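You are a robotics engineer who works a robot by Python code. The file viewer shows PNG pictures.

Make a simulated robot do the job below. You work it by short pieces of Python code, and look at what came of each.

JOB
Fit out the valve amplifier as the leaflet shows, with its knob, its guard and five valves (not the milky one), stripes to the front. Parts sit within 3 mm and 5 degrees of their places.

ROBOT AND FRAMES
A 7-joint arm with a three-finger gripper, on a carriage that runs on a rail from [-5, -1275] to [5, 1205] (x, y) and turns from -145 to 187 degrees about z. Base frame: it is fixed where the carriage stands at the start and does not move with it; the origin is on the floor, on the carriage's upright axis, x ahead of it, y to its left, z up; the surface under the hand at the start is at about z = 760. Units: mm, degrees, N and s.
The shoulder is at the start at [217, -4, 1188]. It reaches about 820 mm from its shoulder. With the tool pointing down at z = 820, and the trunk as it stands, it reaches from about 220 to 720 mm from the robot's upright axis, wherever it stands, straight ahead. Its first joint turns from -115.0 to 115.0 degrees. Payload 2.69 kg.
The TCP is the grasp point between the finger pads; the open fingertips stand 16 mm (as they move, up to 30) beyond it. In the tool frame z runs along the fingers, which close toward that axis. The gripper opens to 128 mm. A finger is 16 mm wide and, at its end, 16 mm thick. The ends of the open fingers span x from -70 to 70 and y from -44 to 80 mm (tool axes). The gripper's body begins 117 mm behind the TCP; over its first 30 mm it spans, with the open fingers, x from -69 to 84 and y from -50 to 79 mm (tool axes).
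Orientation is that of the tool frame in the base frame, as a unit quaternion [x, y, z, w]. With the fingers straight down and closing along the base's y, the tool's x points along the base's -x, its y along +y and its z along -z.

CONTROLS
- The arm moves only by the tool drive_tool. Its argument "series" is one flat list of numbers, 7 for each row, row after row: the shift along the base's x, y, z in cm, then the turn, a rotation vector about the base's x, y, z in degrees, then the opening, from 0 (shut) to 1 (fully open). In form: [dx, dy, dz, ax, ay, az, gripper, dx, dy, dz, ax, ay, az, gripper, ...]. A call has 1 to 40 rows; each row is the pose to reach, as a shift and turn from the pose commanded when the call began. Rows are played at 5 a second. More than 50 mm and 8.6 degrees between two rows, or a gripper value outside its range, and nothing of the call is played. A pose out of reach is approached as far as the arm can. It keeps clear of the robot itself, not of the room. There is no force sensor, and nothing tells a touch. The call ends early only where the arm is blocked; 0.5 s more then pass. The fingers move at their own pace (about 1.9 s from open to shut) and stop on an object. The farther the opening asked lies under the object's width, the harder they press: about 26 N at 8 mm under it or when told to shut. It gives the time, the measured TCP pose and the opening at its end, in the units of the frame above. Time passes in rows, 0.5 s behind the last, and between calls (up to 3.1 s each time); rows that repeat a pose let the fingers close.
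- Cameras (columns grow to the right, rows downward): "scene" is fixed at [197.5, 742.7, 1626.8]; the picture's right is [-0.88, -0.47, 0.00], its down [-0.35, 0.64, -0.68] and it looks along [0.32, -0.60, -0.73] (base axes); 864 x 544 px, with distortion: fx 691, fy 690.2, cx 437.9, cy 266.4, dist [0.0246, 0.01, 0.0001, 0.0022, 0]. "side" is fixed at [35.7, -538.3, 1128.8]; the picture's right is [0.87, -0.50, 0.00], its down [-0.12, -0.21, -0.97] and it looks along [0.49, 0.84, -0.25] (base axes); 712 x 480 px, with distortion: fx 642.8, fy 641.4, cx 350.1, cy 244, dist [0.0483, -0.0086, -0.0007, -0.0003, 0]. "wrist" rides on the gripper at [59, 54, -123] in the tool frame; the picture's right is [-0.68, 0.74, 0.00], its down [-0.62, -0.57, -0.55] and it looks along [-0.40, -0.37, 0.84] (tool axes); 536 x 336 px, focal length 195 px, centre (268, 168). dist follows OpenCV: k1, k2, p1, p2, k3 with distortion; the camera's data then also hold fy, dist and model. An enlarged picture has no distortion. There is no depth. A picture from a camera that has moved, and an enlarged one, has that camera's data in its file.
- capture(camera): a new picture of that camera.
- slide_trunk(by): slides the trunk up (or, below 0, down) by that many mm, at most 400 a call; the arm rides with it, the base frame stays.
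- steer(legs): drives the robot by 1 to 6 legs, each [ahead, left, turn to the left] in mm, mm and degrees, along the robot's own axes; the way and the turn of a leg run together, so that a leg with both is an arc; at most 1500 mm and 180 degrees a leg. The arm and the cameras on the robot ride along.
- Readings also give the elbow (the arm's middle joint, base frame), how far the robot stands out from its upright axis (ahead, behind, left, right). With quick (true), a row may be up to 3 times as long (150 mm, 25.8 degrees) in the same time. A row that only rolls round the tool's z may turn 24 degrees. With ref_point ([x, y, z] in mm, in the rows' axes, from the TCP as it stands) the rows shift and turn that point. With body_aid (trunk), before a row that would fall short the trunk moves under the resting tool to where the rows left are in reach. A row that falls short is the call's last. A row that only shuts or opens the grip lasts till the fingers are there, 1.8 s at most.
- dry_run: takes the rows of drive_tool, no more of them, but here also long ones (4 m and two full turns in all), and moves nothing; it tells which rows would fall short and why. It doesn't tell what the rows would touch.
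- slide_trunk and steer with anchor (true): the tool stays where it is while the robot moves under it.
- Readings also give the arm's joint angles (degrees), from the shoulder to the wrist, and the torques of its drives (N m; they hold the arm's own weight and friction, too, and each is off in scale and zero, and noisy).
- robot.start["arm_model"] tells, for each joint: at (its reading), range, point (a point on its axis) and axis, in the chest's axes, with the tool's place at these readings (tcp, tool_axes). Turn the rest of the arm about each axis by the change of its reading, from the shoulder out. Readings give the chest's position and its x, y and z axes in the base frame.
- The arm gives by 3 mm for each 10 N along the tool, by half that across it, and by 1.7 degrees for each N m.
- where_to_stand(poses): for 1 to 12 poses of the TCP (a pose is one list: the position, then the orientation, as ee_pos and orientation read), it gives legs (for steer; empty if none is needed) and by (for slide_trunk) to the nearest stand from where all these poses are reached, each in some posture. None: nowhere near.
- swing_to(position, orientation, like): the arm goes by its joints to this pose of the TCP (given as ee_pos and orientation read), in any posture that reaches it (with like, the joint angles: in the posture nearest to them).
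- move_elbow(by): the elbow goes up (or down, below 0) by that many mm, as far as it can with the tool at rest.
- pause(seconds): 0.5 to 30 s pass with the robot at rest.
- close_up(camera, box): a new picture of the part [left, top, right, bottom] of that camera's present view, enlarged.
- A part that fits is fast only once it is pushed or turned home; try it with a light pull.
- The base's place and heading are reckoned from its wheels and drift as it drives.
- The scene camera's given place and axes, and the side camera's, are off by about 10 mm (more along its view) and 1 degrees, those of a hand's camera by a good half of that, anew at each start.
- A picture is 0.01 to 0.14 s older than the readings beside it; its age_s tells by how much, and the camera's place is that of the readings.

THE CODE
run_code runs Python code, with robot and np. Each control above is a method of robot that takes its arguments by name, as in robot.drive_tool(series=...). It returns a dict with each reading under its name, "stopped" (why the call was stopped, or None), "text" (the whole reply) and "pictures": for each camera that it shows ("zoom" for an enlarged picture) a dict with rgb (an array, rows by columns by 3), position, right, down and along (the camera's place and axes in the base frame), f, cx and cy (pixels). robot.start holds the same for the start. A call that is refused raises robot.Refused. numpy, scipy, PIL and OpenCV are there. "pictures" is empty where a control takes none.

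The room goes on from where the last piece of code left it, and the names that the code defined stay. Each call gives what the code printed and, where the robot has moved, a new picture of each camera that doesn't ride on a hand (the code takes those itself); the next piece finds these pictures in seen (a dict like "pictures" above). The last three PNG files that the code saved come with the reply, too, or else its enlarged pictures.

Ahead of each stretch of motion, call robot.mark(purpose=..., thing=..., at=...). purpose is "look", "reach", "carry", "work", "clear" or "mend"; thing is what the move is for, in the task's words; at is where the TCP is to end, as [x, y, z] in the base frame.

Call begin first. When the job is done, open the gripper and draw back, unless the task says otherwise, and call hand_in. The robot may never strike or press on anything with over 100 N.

Request:
begin()

```text
The code runs in /workdir/runs/start0.
t: 0.0
ee_pos: [589.8, -53.0, 1124.8]
orientation: [0.0, 1.0, 0.0, 0.0]
opening: 128.1
joint angles: [1.4, 6.2, 23.3, 88.2, -23.1, 81.0, -30.7]
joint torques: [0.12, -0.24, -12.62, -5.1, 0.05, -0.05, 0.02]
elbow: [363.1, -21.3, 1458.3]
trunk travel left (down, up): [-825.0, 165.0]
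robot x, y, heading: [0.0, -2.4, -0.1]
stands out: [670.0, 219.0, 1415.0, 1485.0]
chest position: [-0.8, 0.3, 1209.4]
chest axes: [[1.0, 0.0, 0.0], [0.0, 1.0, 0.0], [0.0, 0.0, 1.0]]
at 0 s; pictures: scene, side
```

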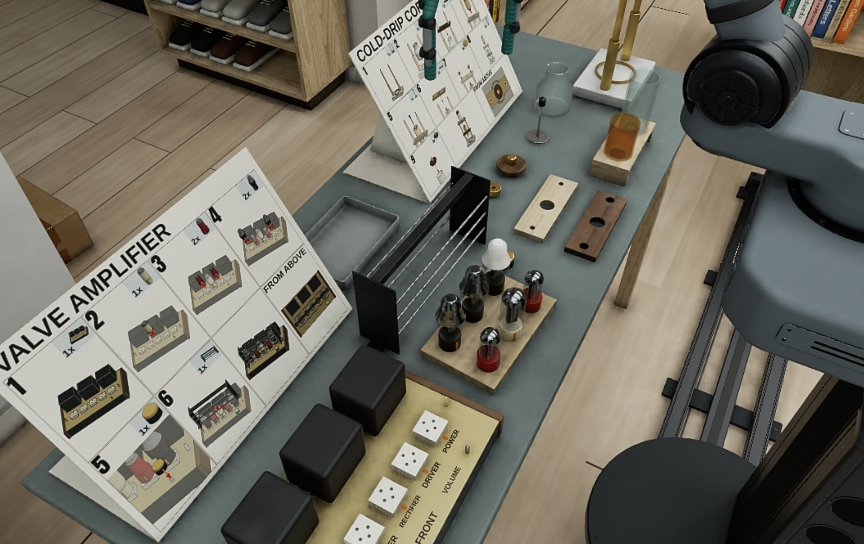

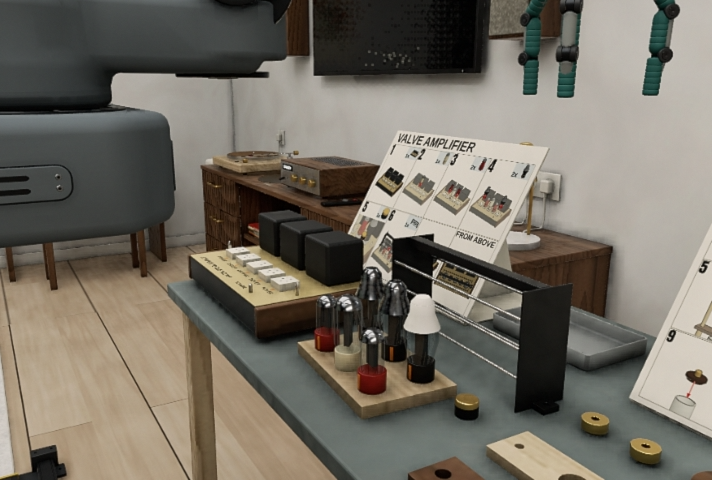

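```python
import pprint
print({k:v for k,v in robot.start.items() if k not in ('pictures',)})
from PIL import Image
def save(p,name):
    Image.fromarray(np.asarray(p['rgb']).astype(np.uint8)).save(name)
r=robot.close_up(camera='scene',box=[0,140,360,544]); save(r['pictures']['zoom'],'a.png')
print({k:(v if k!='rgb' else v.shape) for k,v in r['pictures']['zoom'].items()})
r=robot.close_up(camera='side',box=[340,120,560,330]); save(r['pictures']['zoom'],'b.png')
r=robot.capture(camera='wrist'); save(r['pictures']['wrist'],'c.png')
print({k:(v if k!='rgb' else v.shape) for k,v in r['pictures']['wrist'].items()})
```

```text
{'stopped': None, 'text': 't: 0.0\nee_pos: [589.8, -53.0, 1124.8]\norientation: [0.0, 1.0, 0.0, 0.0]\nopening: 128.1\njoint angles: [1.4, 6.2, 23.3, 88.2, -23.1, 81.0, -30.7]\njoint torques: [0.12, -0.24, -12.62, -5.1, 0.05, -0.05, 0.02]\nelbow: [363.1, -21.3, 1458.3]\ntrunk travel left (down, up): [-825.0, 165.0]\nrobot x, y, heading: [0.0, -2.4, -0.1]\nstands out: [670.0, 219.0, 1415.0, 1485.0]\nchest position: [-0.8, 0.3, 1209.4]\nchest axes: [[1.0, 0.0, 0.0], [0.0, 1.0, 0.0], [0.0, 0.0, 1.0]]', 't': 0.0, 'ee_pos': [589.8, -53.0, 1124.8], 'orientation': [0.0, 1.0, 0.0, 0.0], 'opening': 128.1, 'joint angles': [1.4, 6.2, 23.3, 88.2, -23.1, 81.0, -30.7], 'joint torques': [0.12, -0.24, -12.62, -5.1, 0.05, -0.05, 0.02], 'elbow': [363.1, -21.3, 1458.3], 'trunk travel left (down, up)': [-825.0, 165.0], 'robot x, y, heading': [0.0, -2.4, -0.1], 'stands out': [670.0, 219.0, 1415.0, 1485.0], 'chest position': [-0.8, 0.3, 1209.4], 'chest axes': [[1.0, 0.0, 0.0], [0.0, 1.0, 0.0], [0.0, 0.0, 1.0]], 'arm_model': {'at': [1.38, 6.18, 23.35, 88.2, -23.14, 81.02, -30.7], 'range': [[-112.0, 112.0], [-135.0, 135.0], [-18.0, 155.0], [2.0, 147.0], [-164.0, 164.0], [-164.0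, 164.0], [-172.0, 172.0]], 'point': [[60.0, 0.0, -100.0], [217.0, -3.8, -20.0], [217.0, -3.8, 0.0], [361.7, -23.0, 249.8], [443.3, -33.8, 255.0], [589.5, -53.2, 196.9], [589.5, -53.2, 126.9]], 'axis': [[0.0, 0.0, -1.0], [0.0, 0.0, -1.0], [0.1316, 0.9913, 0.0], [0.1316, 0.9913, 0.0], [0.9221, -0.1224, -0.3672], [0.4421, 0.7446, -0.5002], [0.0, -0.0001, -1.0]], 'slides': [False, False, False, False, False, False, False], 'tcp': [589.5, -53.2, -83.1], 'tool_axes': [[-1.0, -0.0001, 0.0], [-0.0001, 1.0, -0.0001], [0.0, -0.0001, -1.0]]}}
{'position': array([ 197.5,  742.7, 1626.8]), 'right': array([-0.8801, -0.4747,  0.    ]), 'down': array([-0.3469,  0.6432, -0.6826]), 'along': array([ 0.324 , -0.6007, -0.7308]), 'f': 932.2, 'cx': 595.4, 'cy': 170.5, 'age_s': 0.067, 'rgb': (544, 864, 3)}
{'position': array([5.286e+02, 4.000e-01, 1.248e+03]), 'right': array([6.756e-01, 7.373e-01, 3.000e-04]), 'down': array([ 0.6168, -0.5654,  0.5476]), 'along': array([ 0.4039, -0.3698, -0.8368]), 'f': 195.0, 'cx': 268.0, 'cy': 168.0, 'age_s': 0.047, 'rgb': (336, 536, 3)}
at 0 s; pictures: a.png, b.png, c.png
```

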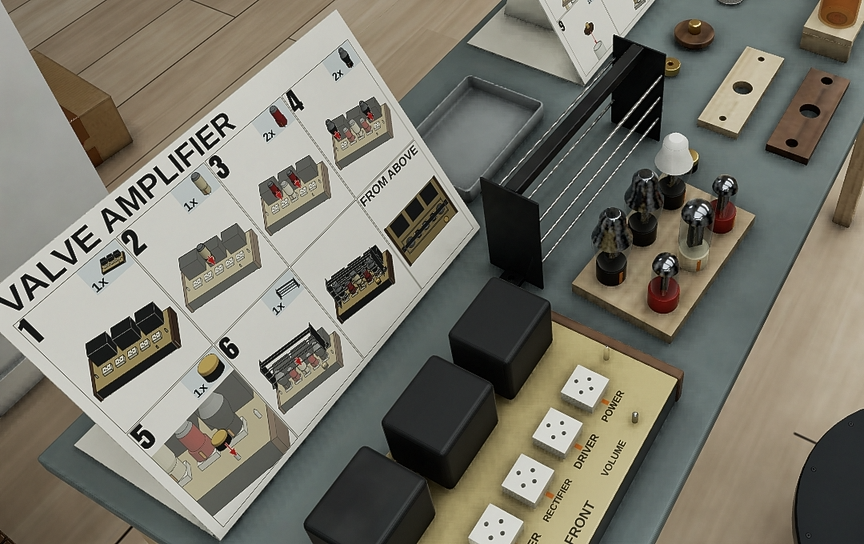

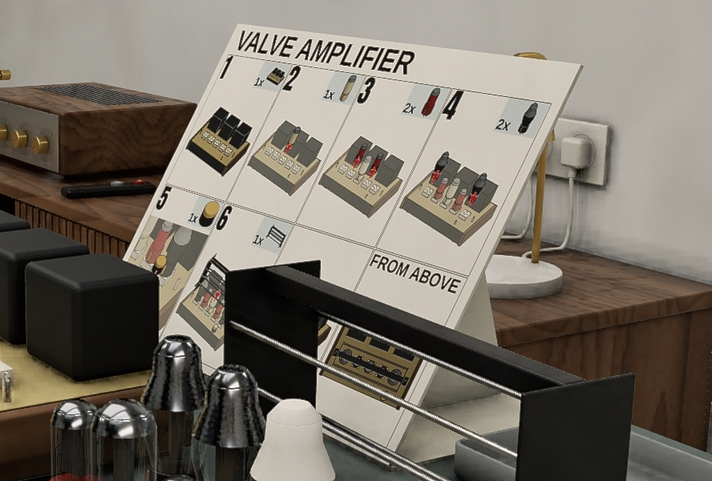

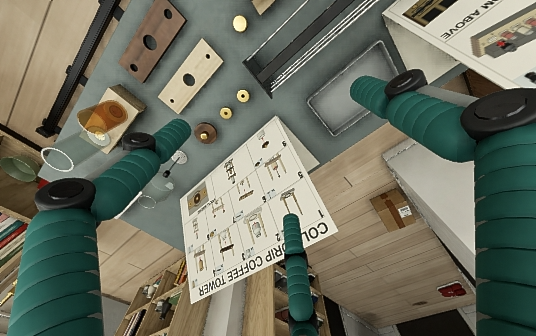

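```python
def zoom(cam,box,name=None):
    r=robot.close_up(camera=cam,box=box); p=r['pictures']['zoom']
    if name: save(p,name)
    return p
zoom('scene',[80,400,220,530],'a.png')
zoom('scene',[170,330,300,460],'b.png')
zoom('scene',[230,250,350,370],'c.png')
```

```text
at 0 s; pictures: a.png, b.png, c.png
```

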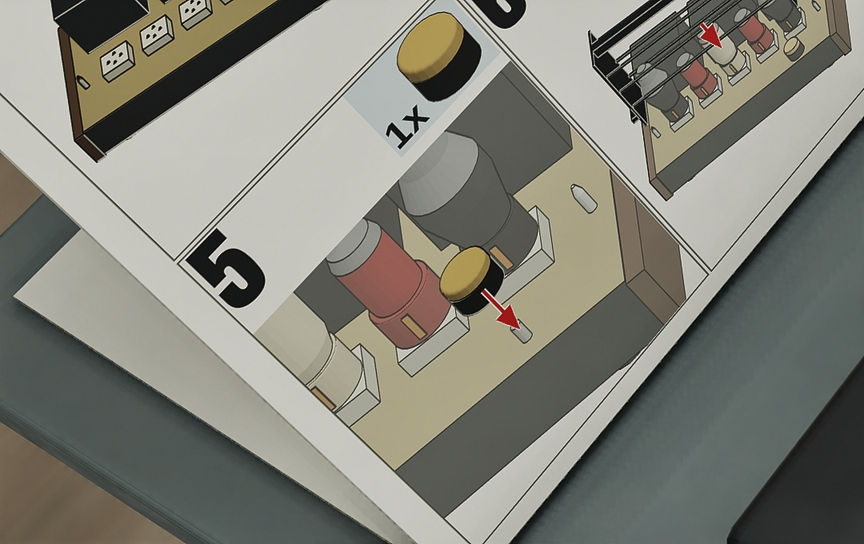

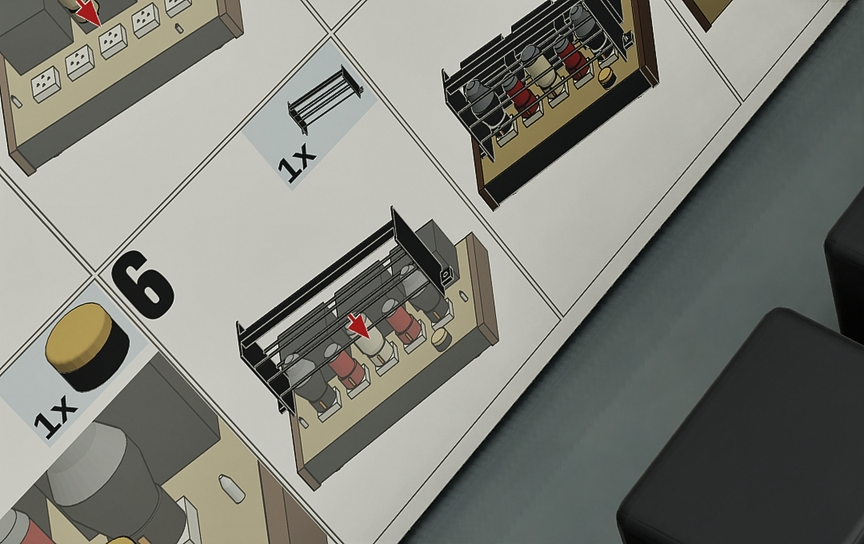

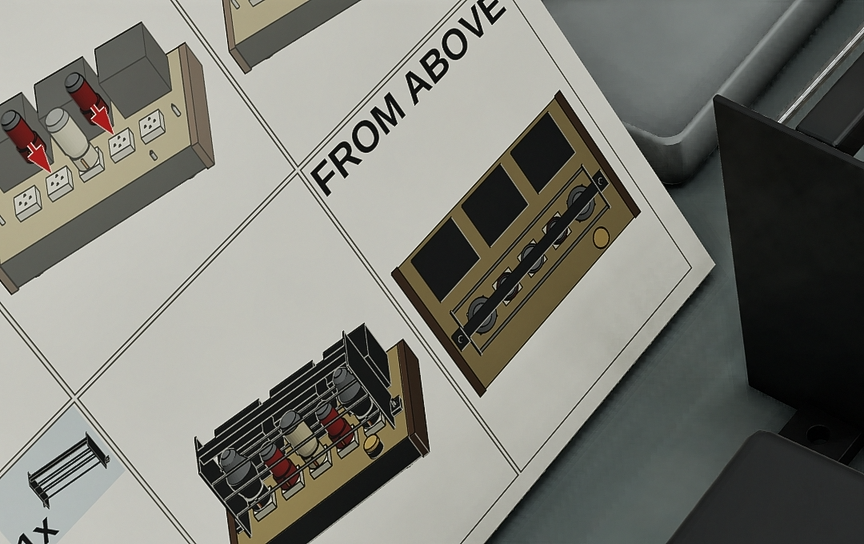

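```python
zoom('scene',[30,300,210,450],'a.png')
zoom('scene',[170,170,310,320],'b.png')
zoom('side',[410,150,540,240],'c.png')
```

```text
at 0 s; pictures: a.png, b.png, c.png
```

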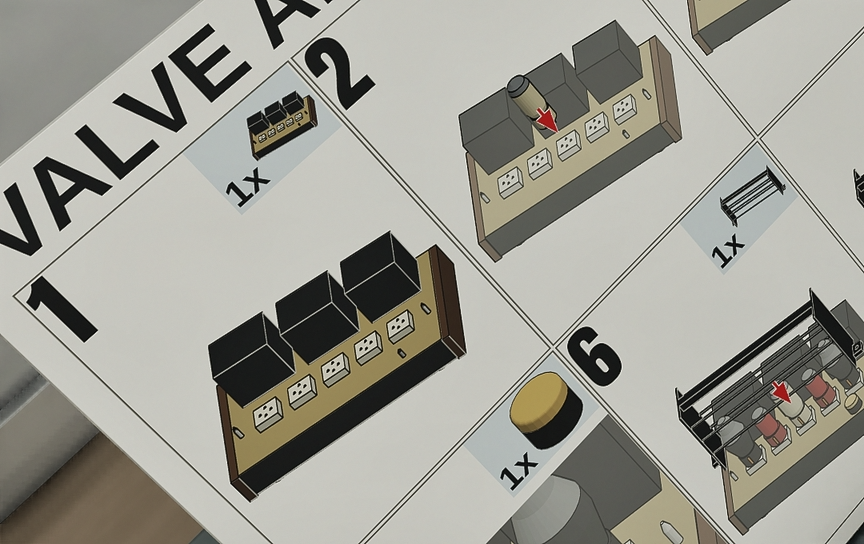

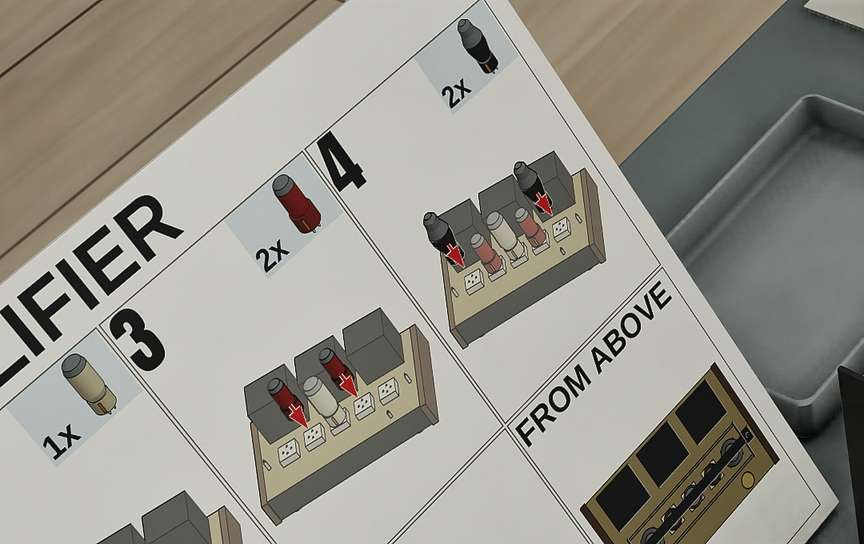

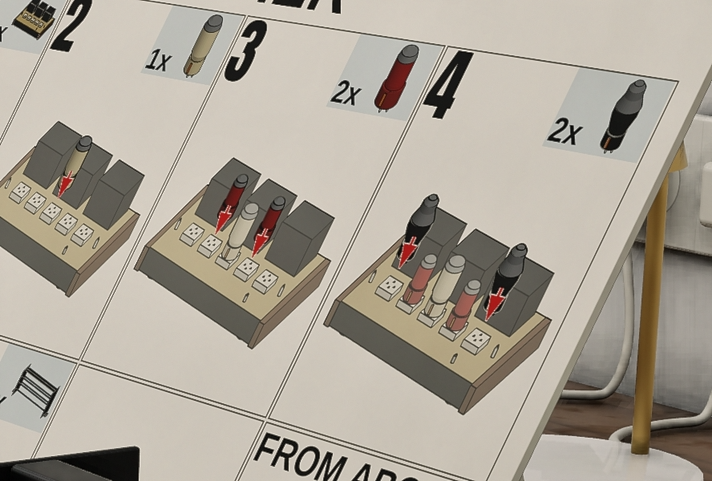

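```python
zoom('scene',[410,230,570,400],'a.png')
zoom('side',[290,255,490,425],'b.png')
zoom('scene',[320,370,520,544],'c.png')
```

```text
at 0 s; pictures: a.png, b.png, c.png
```

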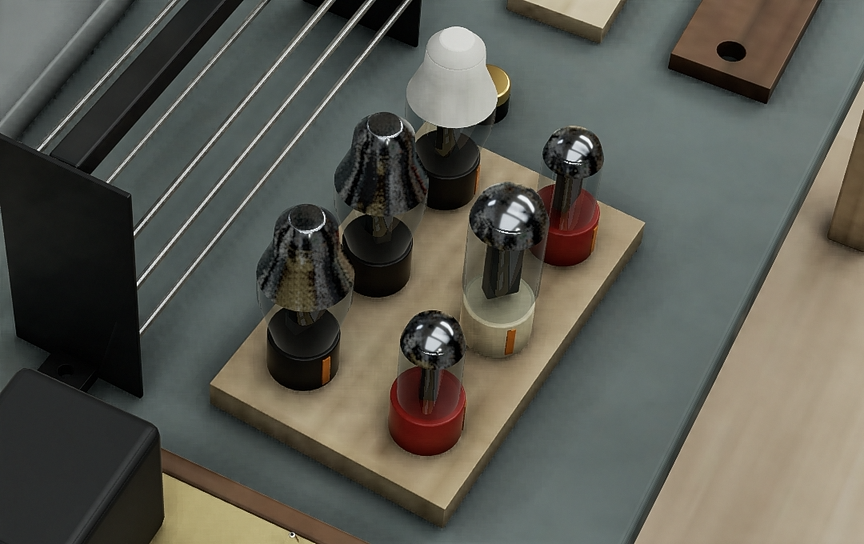

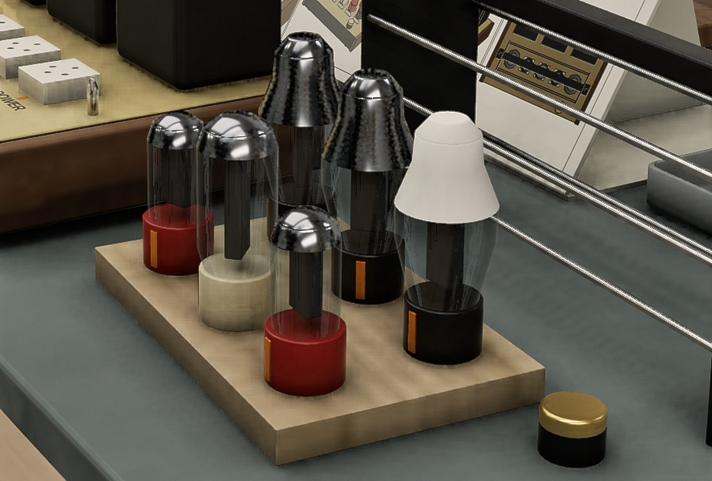

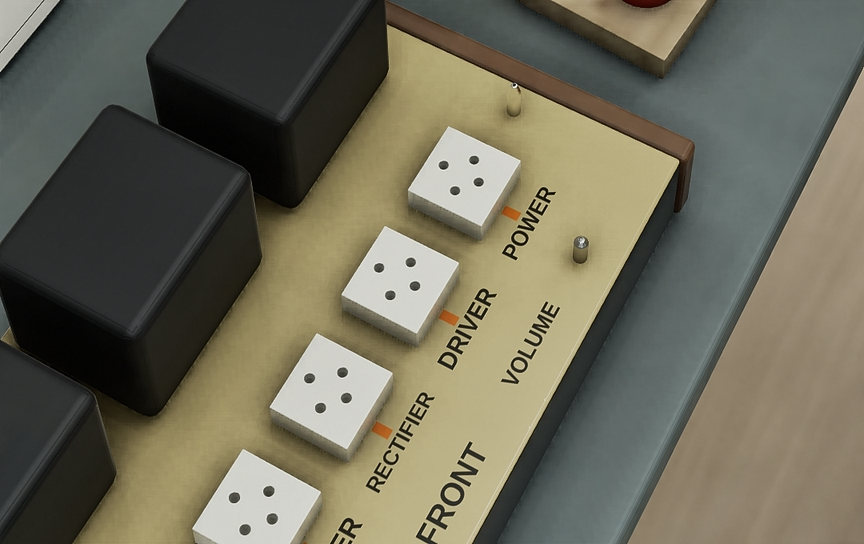

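```python
import cv2
S=robot.start['pictures']
for k,p in S.items(): print(k,{a:(b if a!='rgb' else b.shape) for a,b in p.items()})
def ray(p,uv):
    u,v=uv
    if 'dist' in p and p.get('dist') is not None:
        K=np.array([[p['f'],0,p['cx']],[0,p.get('fy',p['f']),p['cy']],[0,0,1.]])
        x,y=cv2.undistortPoints(np.array([[[u,v]]],float),K,np.array(p['dist'],float))[0,0]
    else:
        x=(u-p['cx'])/p['f']; y=(v-p['cy'])/p.get('fy',p['f'])
    d=np.array(p['right'])*x+np.array(p['down'])*y+np.array(p['along'])
    return np.array(p['position'],float),d/np.linalg.norm(d)
def tri(rays):
    A=np.zeros((3,3));b=np.zeros(3)
    for o,d in rays:
        M=np.eye(3)-np.outer(d,d);A+=M;b+=M@o
    X=np.linalg.solve(A,b)
    return X,[np.linalg.norm(np.cross(X-o,d)) for o,d in rays]
def onz(r,z):
    o,d=r; return o+d*(z-o[2])/d[2]
zs=zoom('scene',[410,230,570,400]); zd=zoom('side',[290,255,490,425]); za=zoom('scene',[320,370,520,544])
for z in (zs,zd,za): print({a:(b if a!='rgb' else b.shape) for a,b in z.items()})
pairs={'tray_fl':((444,510),(95,248)),'tray_fr':((644,222),(276,431)),'milky':((457,38),(447,114)),'blk_mid':((384,124),(372,73)),'blk_l':((306,217),(303,36)),'red_l':((433,330),(175,114)),'cream':((508,203),(237,115)),'red_r':((574,143),(304,211))}
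for k,(a,b) in pairs.items():
    X,e=tri([ray(zs,a),ray(zd,b)]); print(k,X.round(1),np.round(e,1))
X,e=tri([ray(za,(514,86)),ray(zd,(93,78))]); print('post',X.round(1),e)
X,e=tri([ray(za,(464,174)),ray(zd,(55,70))]); print('sock',X.round(1),e)
for uv in [(464,174),(399,278),(331,389),(257,509)]: print(onz(ray(za,uv),X[2]).round(1))
```

```text
scene {'position': array([ 197.5,  742.7, 1626.8]), 'right': array([-0.8801, -0.4747,  0.    ]), 'down': array([-0.3469,  0.6432, -0.6826]), 'along': array([ 0.324 , -0.6007, -0.7308]), 'f': 691.0, 'cx': 437.9, 'cy': 266.4, 'fy': 690.2, 'dist': array([0.0246, 0.01  , 0.0001, 0.0022, 0.    ]), 'model': 'radial', 'age_s': 0.067, 'rgb': (544, 864, 3)}
wrist {'position': array([5.286e+02, 4.000e-01, 1.248e+03]), 'right': array([6.756e-01, 7.373e-01, 3.000e-04]), 'down': array([ 0.6168, -0.5654,  0.5476]), 'along': array([ 0.4039, -0.3698, -0.8368]), 'f': 195.0, 'cx': 268.0, 'cy': 168.0, 'age_s': 0.047, 'rgb': (336, 536, 3)}
side {'position': array([  35.7, -538.3, 1128.8]), 'right': array([ 0.8655, -0.5009,  0.    ]), 'down': array([-0.1232, -0.2129, -0.9693]), 'along': array([ 0.4855,  0.8389, -0.246 ]), 'f': 642.8, 'cx': 350.1, 'cy': 244.0, 'fy': 641.4, 'dist': array([ 0.0483, -0.0086, -0.0007, -0.0003,  0.    ]), 'model': 'radial', 'age_s': 0.076, 'rgb': (480, 712, 3)}
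{'position': array([ 197.5,  742.7, 1626.8]), 'right': array([-0.8801, -0.4747,  0.    ]), 'down': array([-0.3469,  0.6432, -0.6826]), 'along': array([ 0.324 , -0.6007, -0.7308]), 'f': 2209.9, 'cx': 265.7, 'cy': 116.5, 'age_s': 0.067, 'rgb': (544, 864, 3)}
{'position': array([  35.7, -538.3, 1128.8]), 'right': array([ 0.8655, -0.5009,  0.    ]), 'down': array([-0.1232, -0.2129, -0.9693]), 'along': array([ 0.4855,  0.8389, -0.246 ]), 'f': 1821.7, 'cx': 243.2, 'cy': -31.4, 'age_s': 0.076, 'rgb': (481, 712, 3)}
{'position': array([ 197.5,  742.7, 1626.8]), 'right': array([-0.8801, -0.4747,  0.    ]), 'down': array([-0.3469,  0.6432, -0.6826]), 'along': array([ 0.324 , -0.6007, -0.7308]), 'f': 2170.3, 'cx': 488.5, 'cy': -325.4, 'age_s': 0.067, 'rgb': (544, 864, 3)}
tray_fl [389.1 218.8 775.9] [0.7 0.7]
tray_fr [372.1  17.3 776.5] [0. 0.]
milky [470.9  43.5 883.3] [0.3 0.3]
blk_mid [477.4 109.1 882.2] [0.2 0.2]
blk_l [482.7 175.8 881.9] [0.5 0.5]
red_l [415.8 183.2 851.2] [0.4 0.4]
cream [411.2 116.5 871.2] [0.3 0.3]
red_r [404.7  50.2 850.7] [0.2 0.2]
post [426.4 296.8 835.7] [np.float64(0.8923370605682999), np.float64(0.8923370605683126)]
sock [425.5 340.8 828.8] [np.float64(0.3982040557799012), np.float64(0.3982040557798487)]
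[425.9 340.7 828.8]
[426.2 394.  828.8]
[426.1 446.6 828.8]
[426.1 499.5 828.8]
at 0 s; pictures: 014_zoom.png, 015_zoom.png, 016_zoom.png
```

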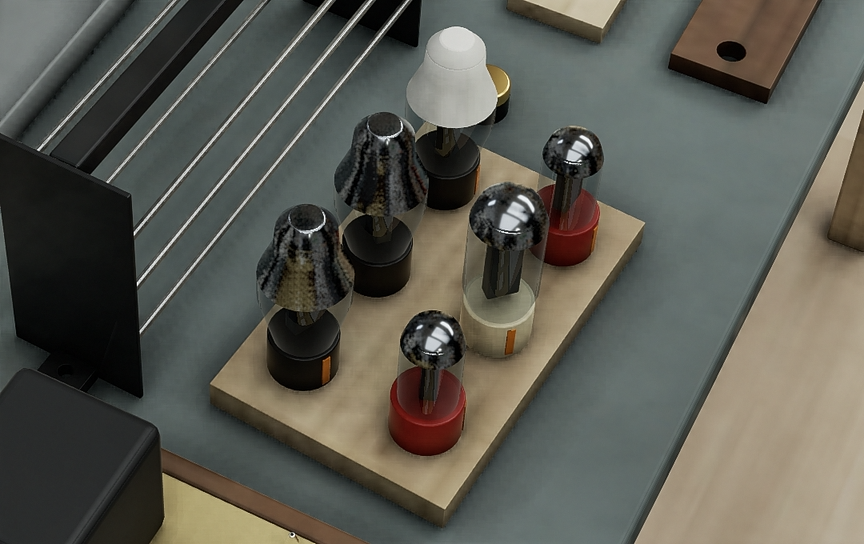

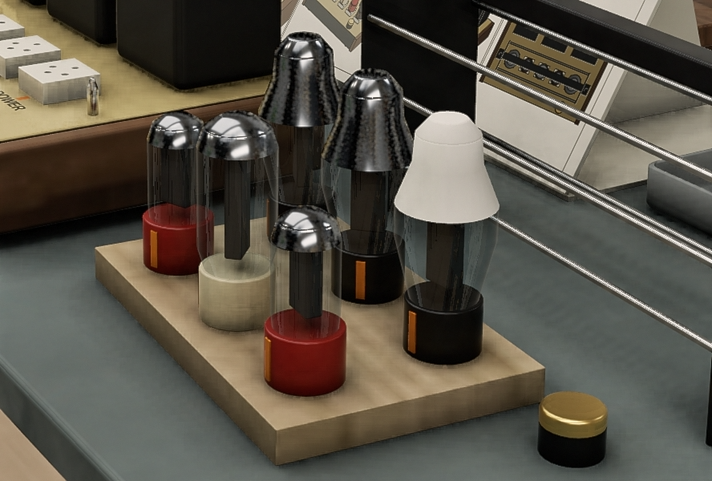

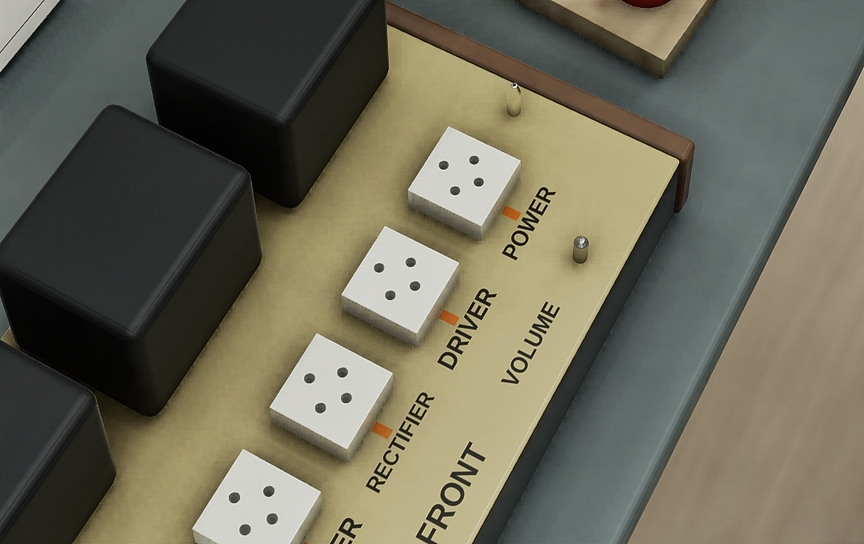

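```python
zoom('scene',[330,155,520,365],'a.png')
zoom('side',[380,225,620,430],'b.png')
zoom('side',[490,0,712,150],'c.png')
q=[0,1,0,0]
print(robot.where_to_stand(poses=[[426,553,890]+q,[426,553,1000]+q,[480,-20,775]+q,[570,100,890]+q,[426,447,1080]+q,[404,50,830]+q])['text'])
print(robot.dry_run(series=[-16.4,60.6,-12,0,0,0,0.5,-16.4,60.6,-23,0,0,0,0.5])['text'])
```

```text
legs: [[0.9, 221.1, 0.0]]
by: 0.0
every row is in reach
at 0 s; pictures: scene, side, a.png, b.png, c.png
```

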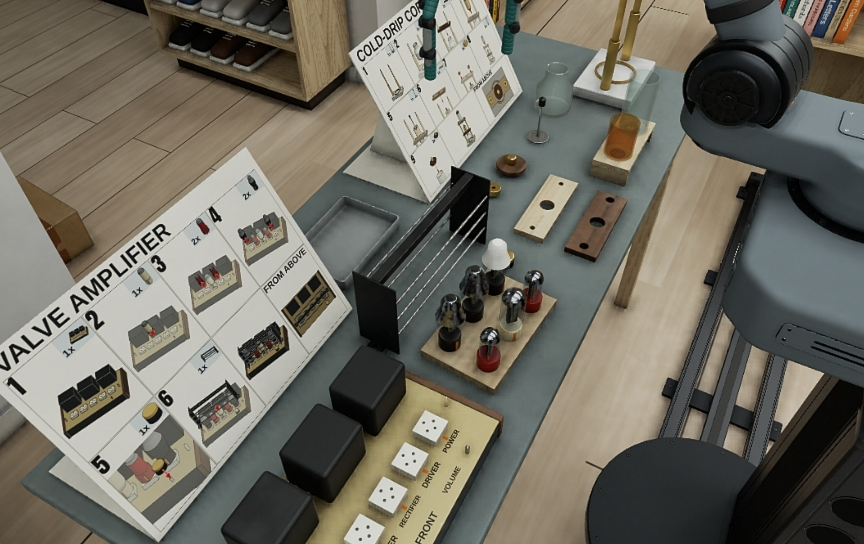

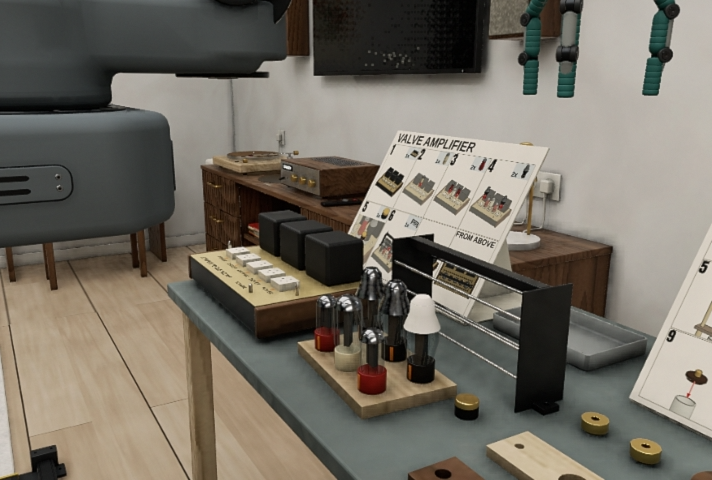

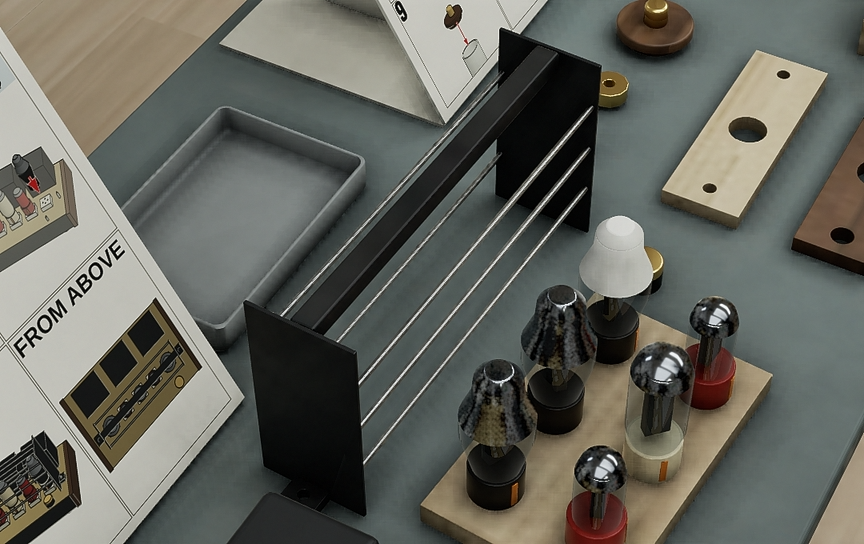

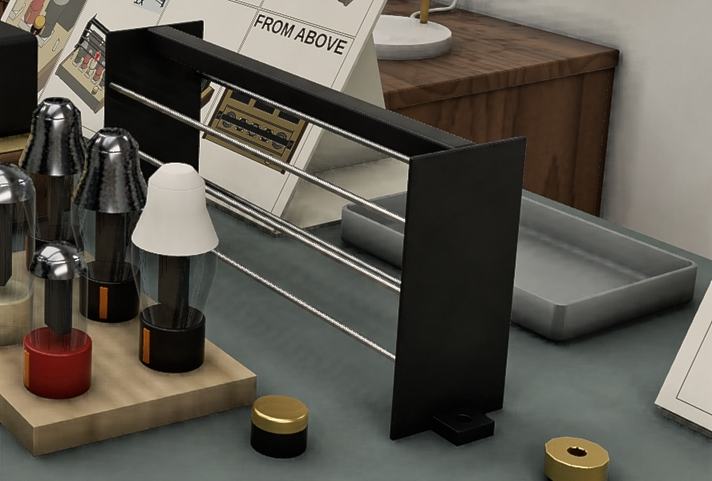

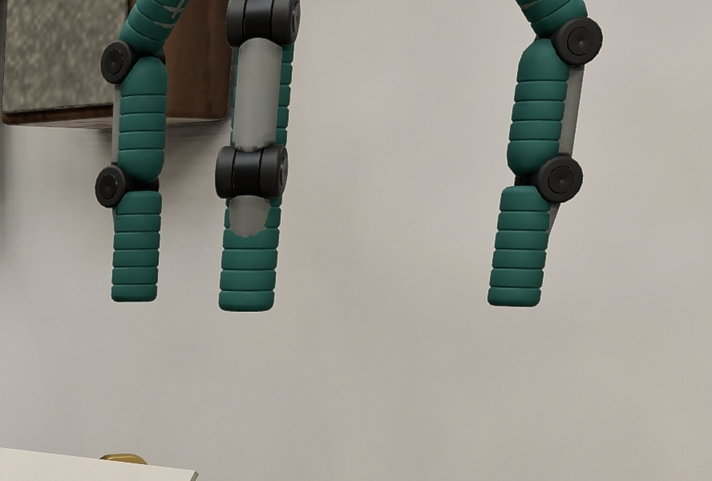

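```python
import time, pickle
from scipy.spatial.transform import Rotation as Rot
SZ={'scene':(864,544),'side':(712,480),'wrist':(536,336)}
F0={'scene':691.0,'side':642.8,'wrist':195.0}
def mosaic(cam,box,s=6):
    W,H=SZ[cam]; tw,th=W/s,H/s
    l,t,r,b=box
    nx=max(1,int(np.ceil((r-l-tw)/(tw*0.9)))+1); ny=max(1,int(np.ceil((b-t-th)/(th*0.9)))+1)
    xs=np.linspace(l,max(l,r-tw),nx); ys=np.linspace(t,max(t,b-th),ny)
    tiles=[]
    for y in ys:
        for x in xs:
            x=min(x,W-tw); y=min(y,H-th)
            tiles.append(zoom(cam,[float(x),float(y),float(x+tw),float(y+th)]))
    f=F0[cam]*s
    ex=np.array([[-p['cx']/p['f'],-p['cy']/p['f'],(p['rgb'].shape[1]-p['cx'])/p['f'],(p['rgb'].shape[0]-p['cy'])/p['f']] for p in tiles])
    x0,y0=ex[:,0].min(),ex[:,1].min(); x1,y1=ex[:,2].max(),ex[:,3].max()
    cx,cy=-x0*f,-y0*f; w,h=int((x1-x0)*f),int((y1-y0)*f)
    acc=np.zeros((h,w,3),np.float32); wt=np.zeros((h,w),np.float32)
    for p in tiles:
        k=f/p['f']; M=np.array([[k,0,cx-k*p['cx']],[0,k,cy-k*p['cy']]])
        hh,ww=p['rgb'].shape[:2]
        m=np.minimum.outer(np.minimum(np.arange(hh),np.arange(hh)[::-1]),np.minimum(np.arange(ww),np.arange(ww)[::-1])).astype(np.float32).clip(0,30)+0.01
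        mw=cv2.warpAffine(m,M,(w,h)); acc+=cv2.warpAffine(p['rgb'].astype(np.float32),M,(w,h),flags=cv2.INTER_CUBIC,borderMode=cv2.BORDER_REPLICATE)*mw[...,None]; wt+=mw
    img=(acc/np.maximum(wt,1e-6)[...,None]).clip(0,255).astype(np.uint8)
    o={k:tiles[0][k] for k in ('position','right','down','along')}
    o.update(rgb=img,f=f,cx=cx,cy=cy,cam=cam,fs=[p['f'] for p in tiles])
    return o
t0=time.time()
M={}
M['scene0']=mosaic('scene',[220,110,640,544]); print(time.time()-t0, M['scene0']['rgb'].shape, M['scene0']['fs'][:4])
M['side0']=mosaic('side',[165,200,712,480]); print(time.time()-t0, M['side0']['rgb'].shape, M['side0']['fs'][:4])
M['wrist0']=mosaic('wrist',[100,0,420,180]); print(time.time()-t0, M['wrist0']['rgb'].shape, M['wrist0']['fs'][:4])
M['sideF0']=mosaic('side',[505,0,712,110]); M['sceneF0']=mosaic('scene',[400,0,544,90])
def show(p,name,box=None,maxw=1400,gamma=1.0):
    im=p['rgb'] if isinstance(p,dict) else p
    if box is not None: im=im[int(box[1]):int(box[3]),int(box[0]):int(box[2])]
    if gamma!=1: im=(255*(im/255.)**gamma).astype(np.uint8)
    k=min(1,maxw/max(im.shape[:2]))
    if k<1: im=cv2.resize(im,None,fx=k,fy=k,interpolation=cv2.INTER_AREA)
    Image.fromarray(im).save(name); return k
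print(show(M['scene0'],'a.png'),show(M['side0'],'b.png'),show(M['wrist0'],'c.png'))
```

```text
46.47639489173889 (2600, 2518, 3) [4143.1, 4143.1, 4143.1, 4143.1]
85.5002064704895 (1677, 3257, 3) [3859.1, 3859.1, 3859.1, 3859.1]
97.03840494155884 (1079, 1920, 3) [1170.1, 1170.1, 1170.1, 1170.1]
0.5384615384615384 0.4298434141848327 0.7291666666666666
at 0 s; pictures: a.png, b.png, c.png
```

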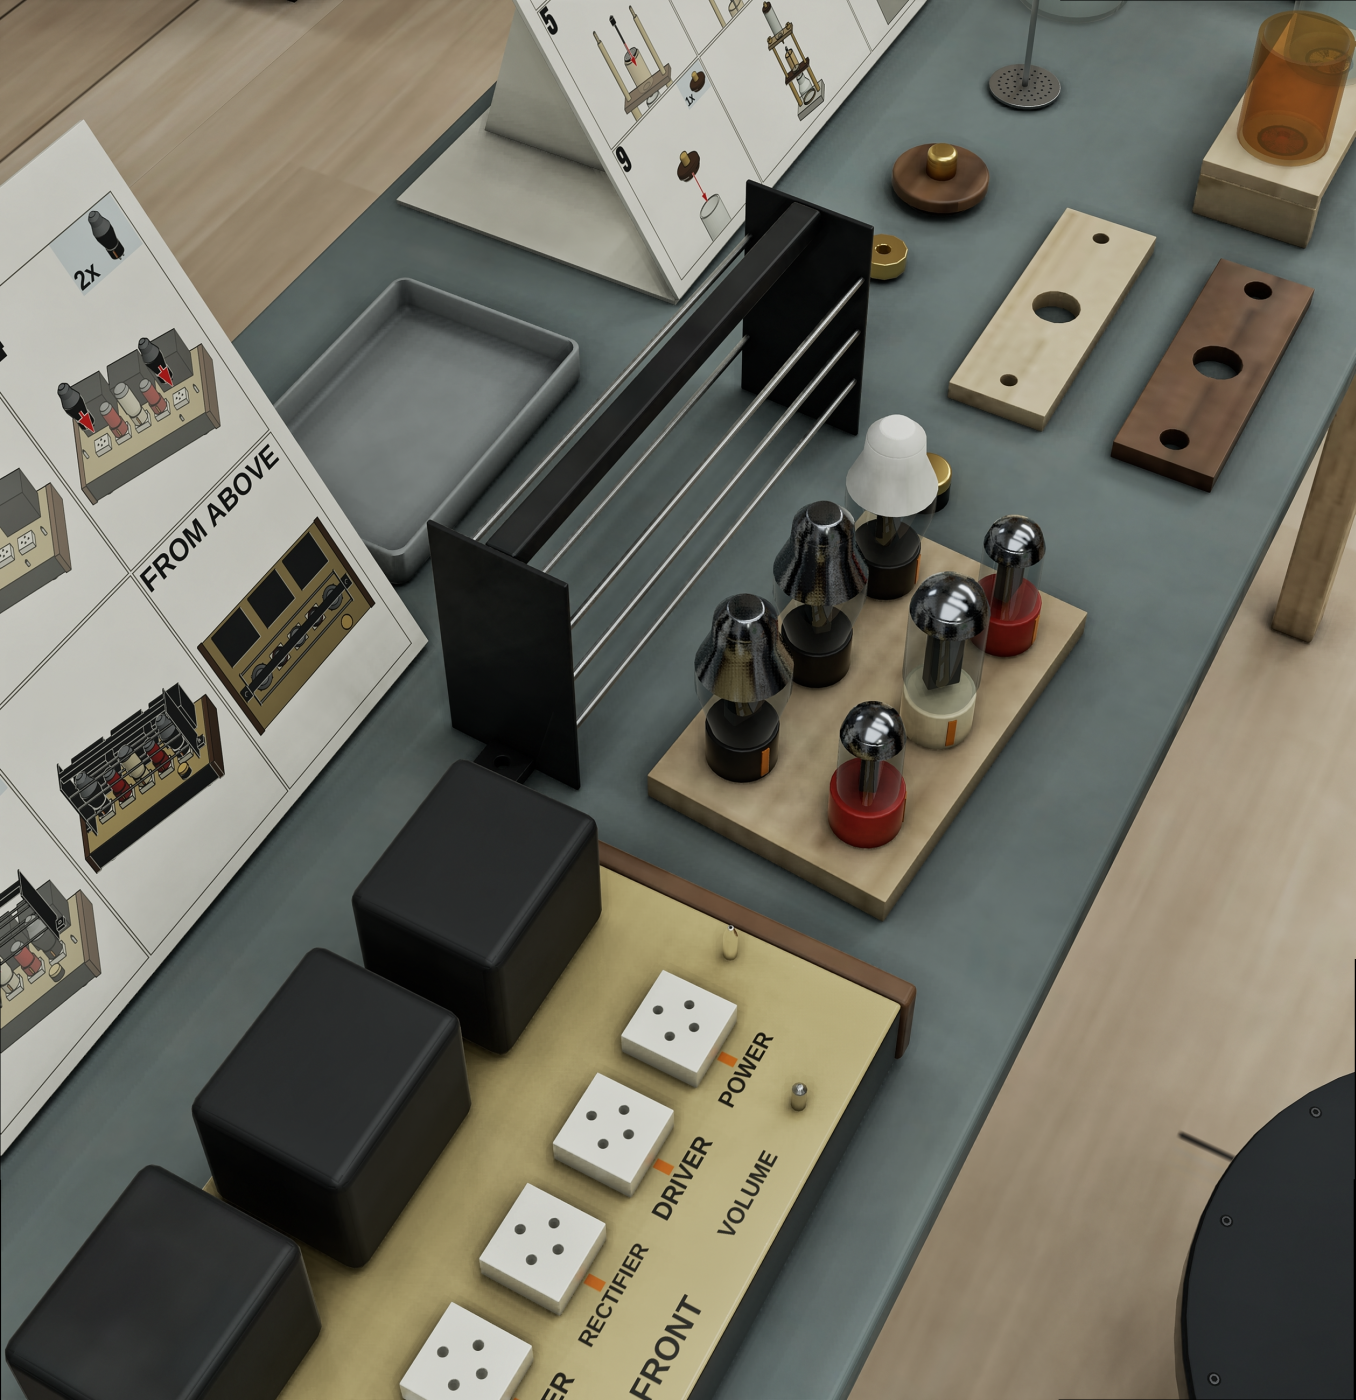

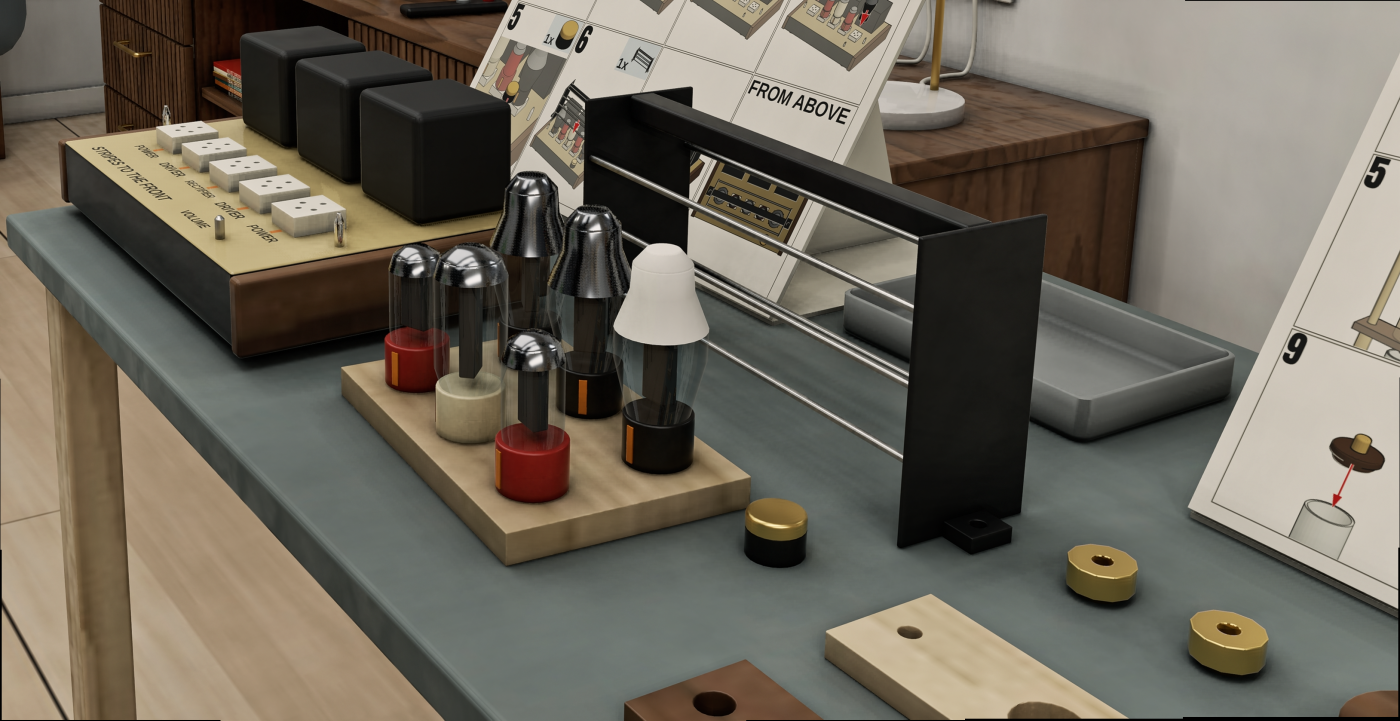

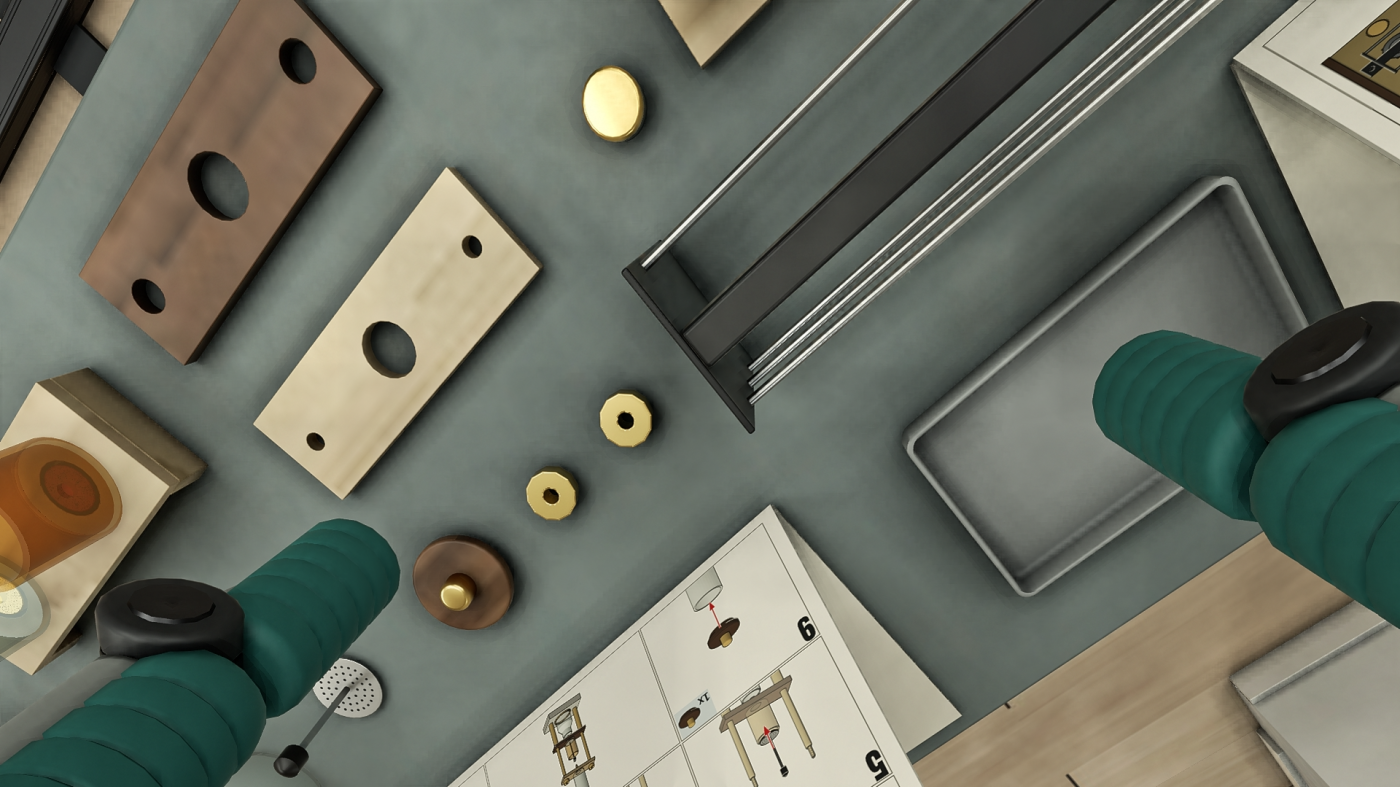

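```python
for k,(a,b) in {'leaf_tr':((247,148),(549,148)),'leaf_br':((352,308),(469,324))}.items():
    X,e=tri([ray(S['scene'],a),ray(S['side'],b)]); print(k,X.round(1),np.round(e,1))
ks,kd,kw=0.5384615,0.4298434,0.7291667
def T3(s=None,d=None,w=None):
    R=[]
    if s is not None: R.append(ray(M['scene0'],np.array(s)/ks))
    if d is not None: R.append(ray(M['side0'],np.array(d)/kd))
    if w is not None: R.append(ray(M['wrist0'],np.array(w)/kw))
    X,e=tri(R); return X.round(1),np.round(e,1)
print('g near front top',T3((873,228),(920,238),(623,272)))
print('g near back top',T3((748,181),(1046,214),(752,432)))
print('g far front top',T3((568,585),(585,100)))
print('g far back top',T3((429,521),(692,88)))
print('g near front bot',T3((857,434),(899,547)))
print('knob',T3(None,(776,511),(612,104)))
print('hole light',T3((1008,380),(910,632),(472,246)))
print('hole dark',T3((1174,439),(714,704),(298,61)))
print('nut',T3((884,249),(1102,560),(625,420)))
print('shaft',T3((799,1086),(219,217)))
print('trafo1 corner',T3((597,825),(417,112)))
print('chassis corner',T3((901,1005),(232,276)))
show(M['scene0'],'a.png',[1180,740,2060,1620],gamma=0.7)
show(M['side0'],'b.png',[780,380,1950,1350],gamma=0.7)
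show(M['side0'],'c.png',[100,200,1000,700],gamma=0.9)
```

```text
leaf_tr [ 807.1  178.3 1027.9] [1.2 1.2]
leaf_br [661.1 178.6 762.9] [1.8 1.8]
g near front top (array([528.5, -52.2, 907.2]), array([3.6, 5. , 7.3]))
g near back top (array([600.5, -55.8, 906.5]), array([4. , 4.9, 7.8]))
g far front top (array([545.7, 219.2, 905.8]), array([0.6, 0.6]))
g far back top (array([618.7, 215.7, 905. ]), array([0.8, 0.8]))
g near front bot (array([532.8, -55.3, 761. ]), array([0.4, 0.4]))
knob (array([477.1, -25.9, 780.7]), array([6.6, 6.6]))
hole light (array([ 469.5, -117.8,  774.1]), array([3.7, 5.7, 8.2]))
hole dark (array([ 373.8, -117.3,  774.6]), array([3.1, 5.7, 7.7]))
nut (array([ 564.2, -132.4,  797.1]), array([21.2, 12.4, 21.3]))
shaft (array([370.6, 344.2, 829.2]), array([0.7, 0.7]))
trafo1 corner (array([482.5, 307.3, 886.2]), array([1.9, 1.9]))
chassis corner (array([353.6, 283.8, 814.3]), array([0.9, 0.9]))
at 0 s; pictures: a.png, b.png, c.png
```

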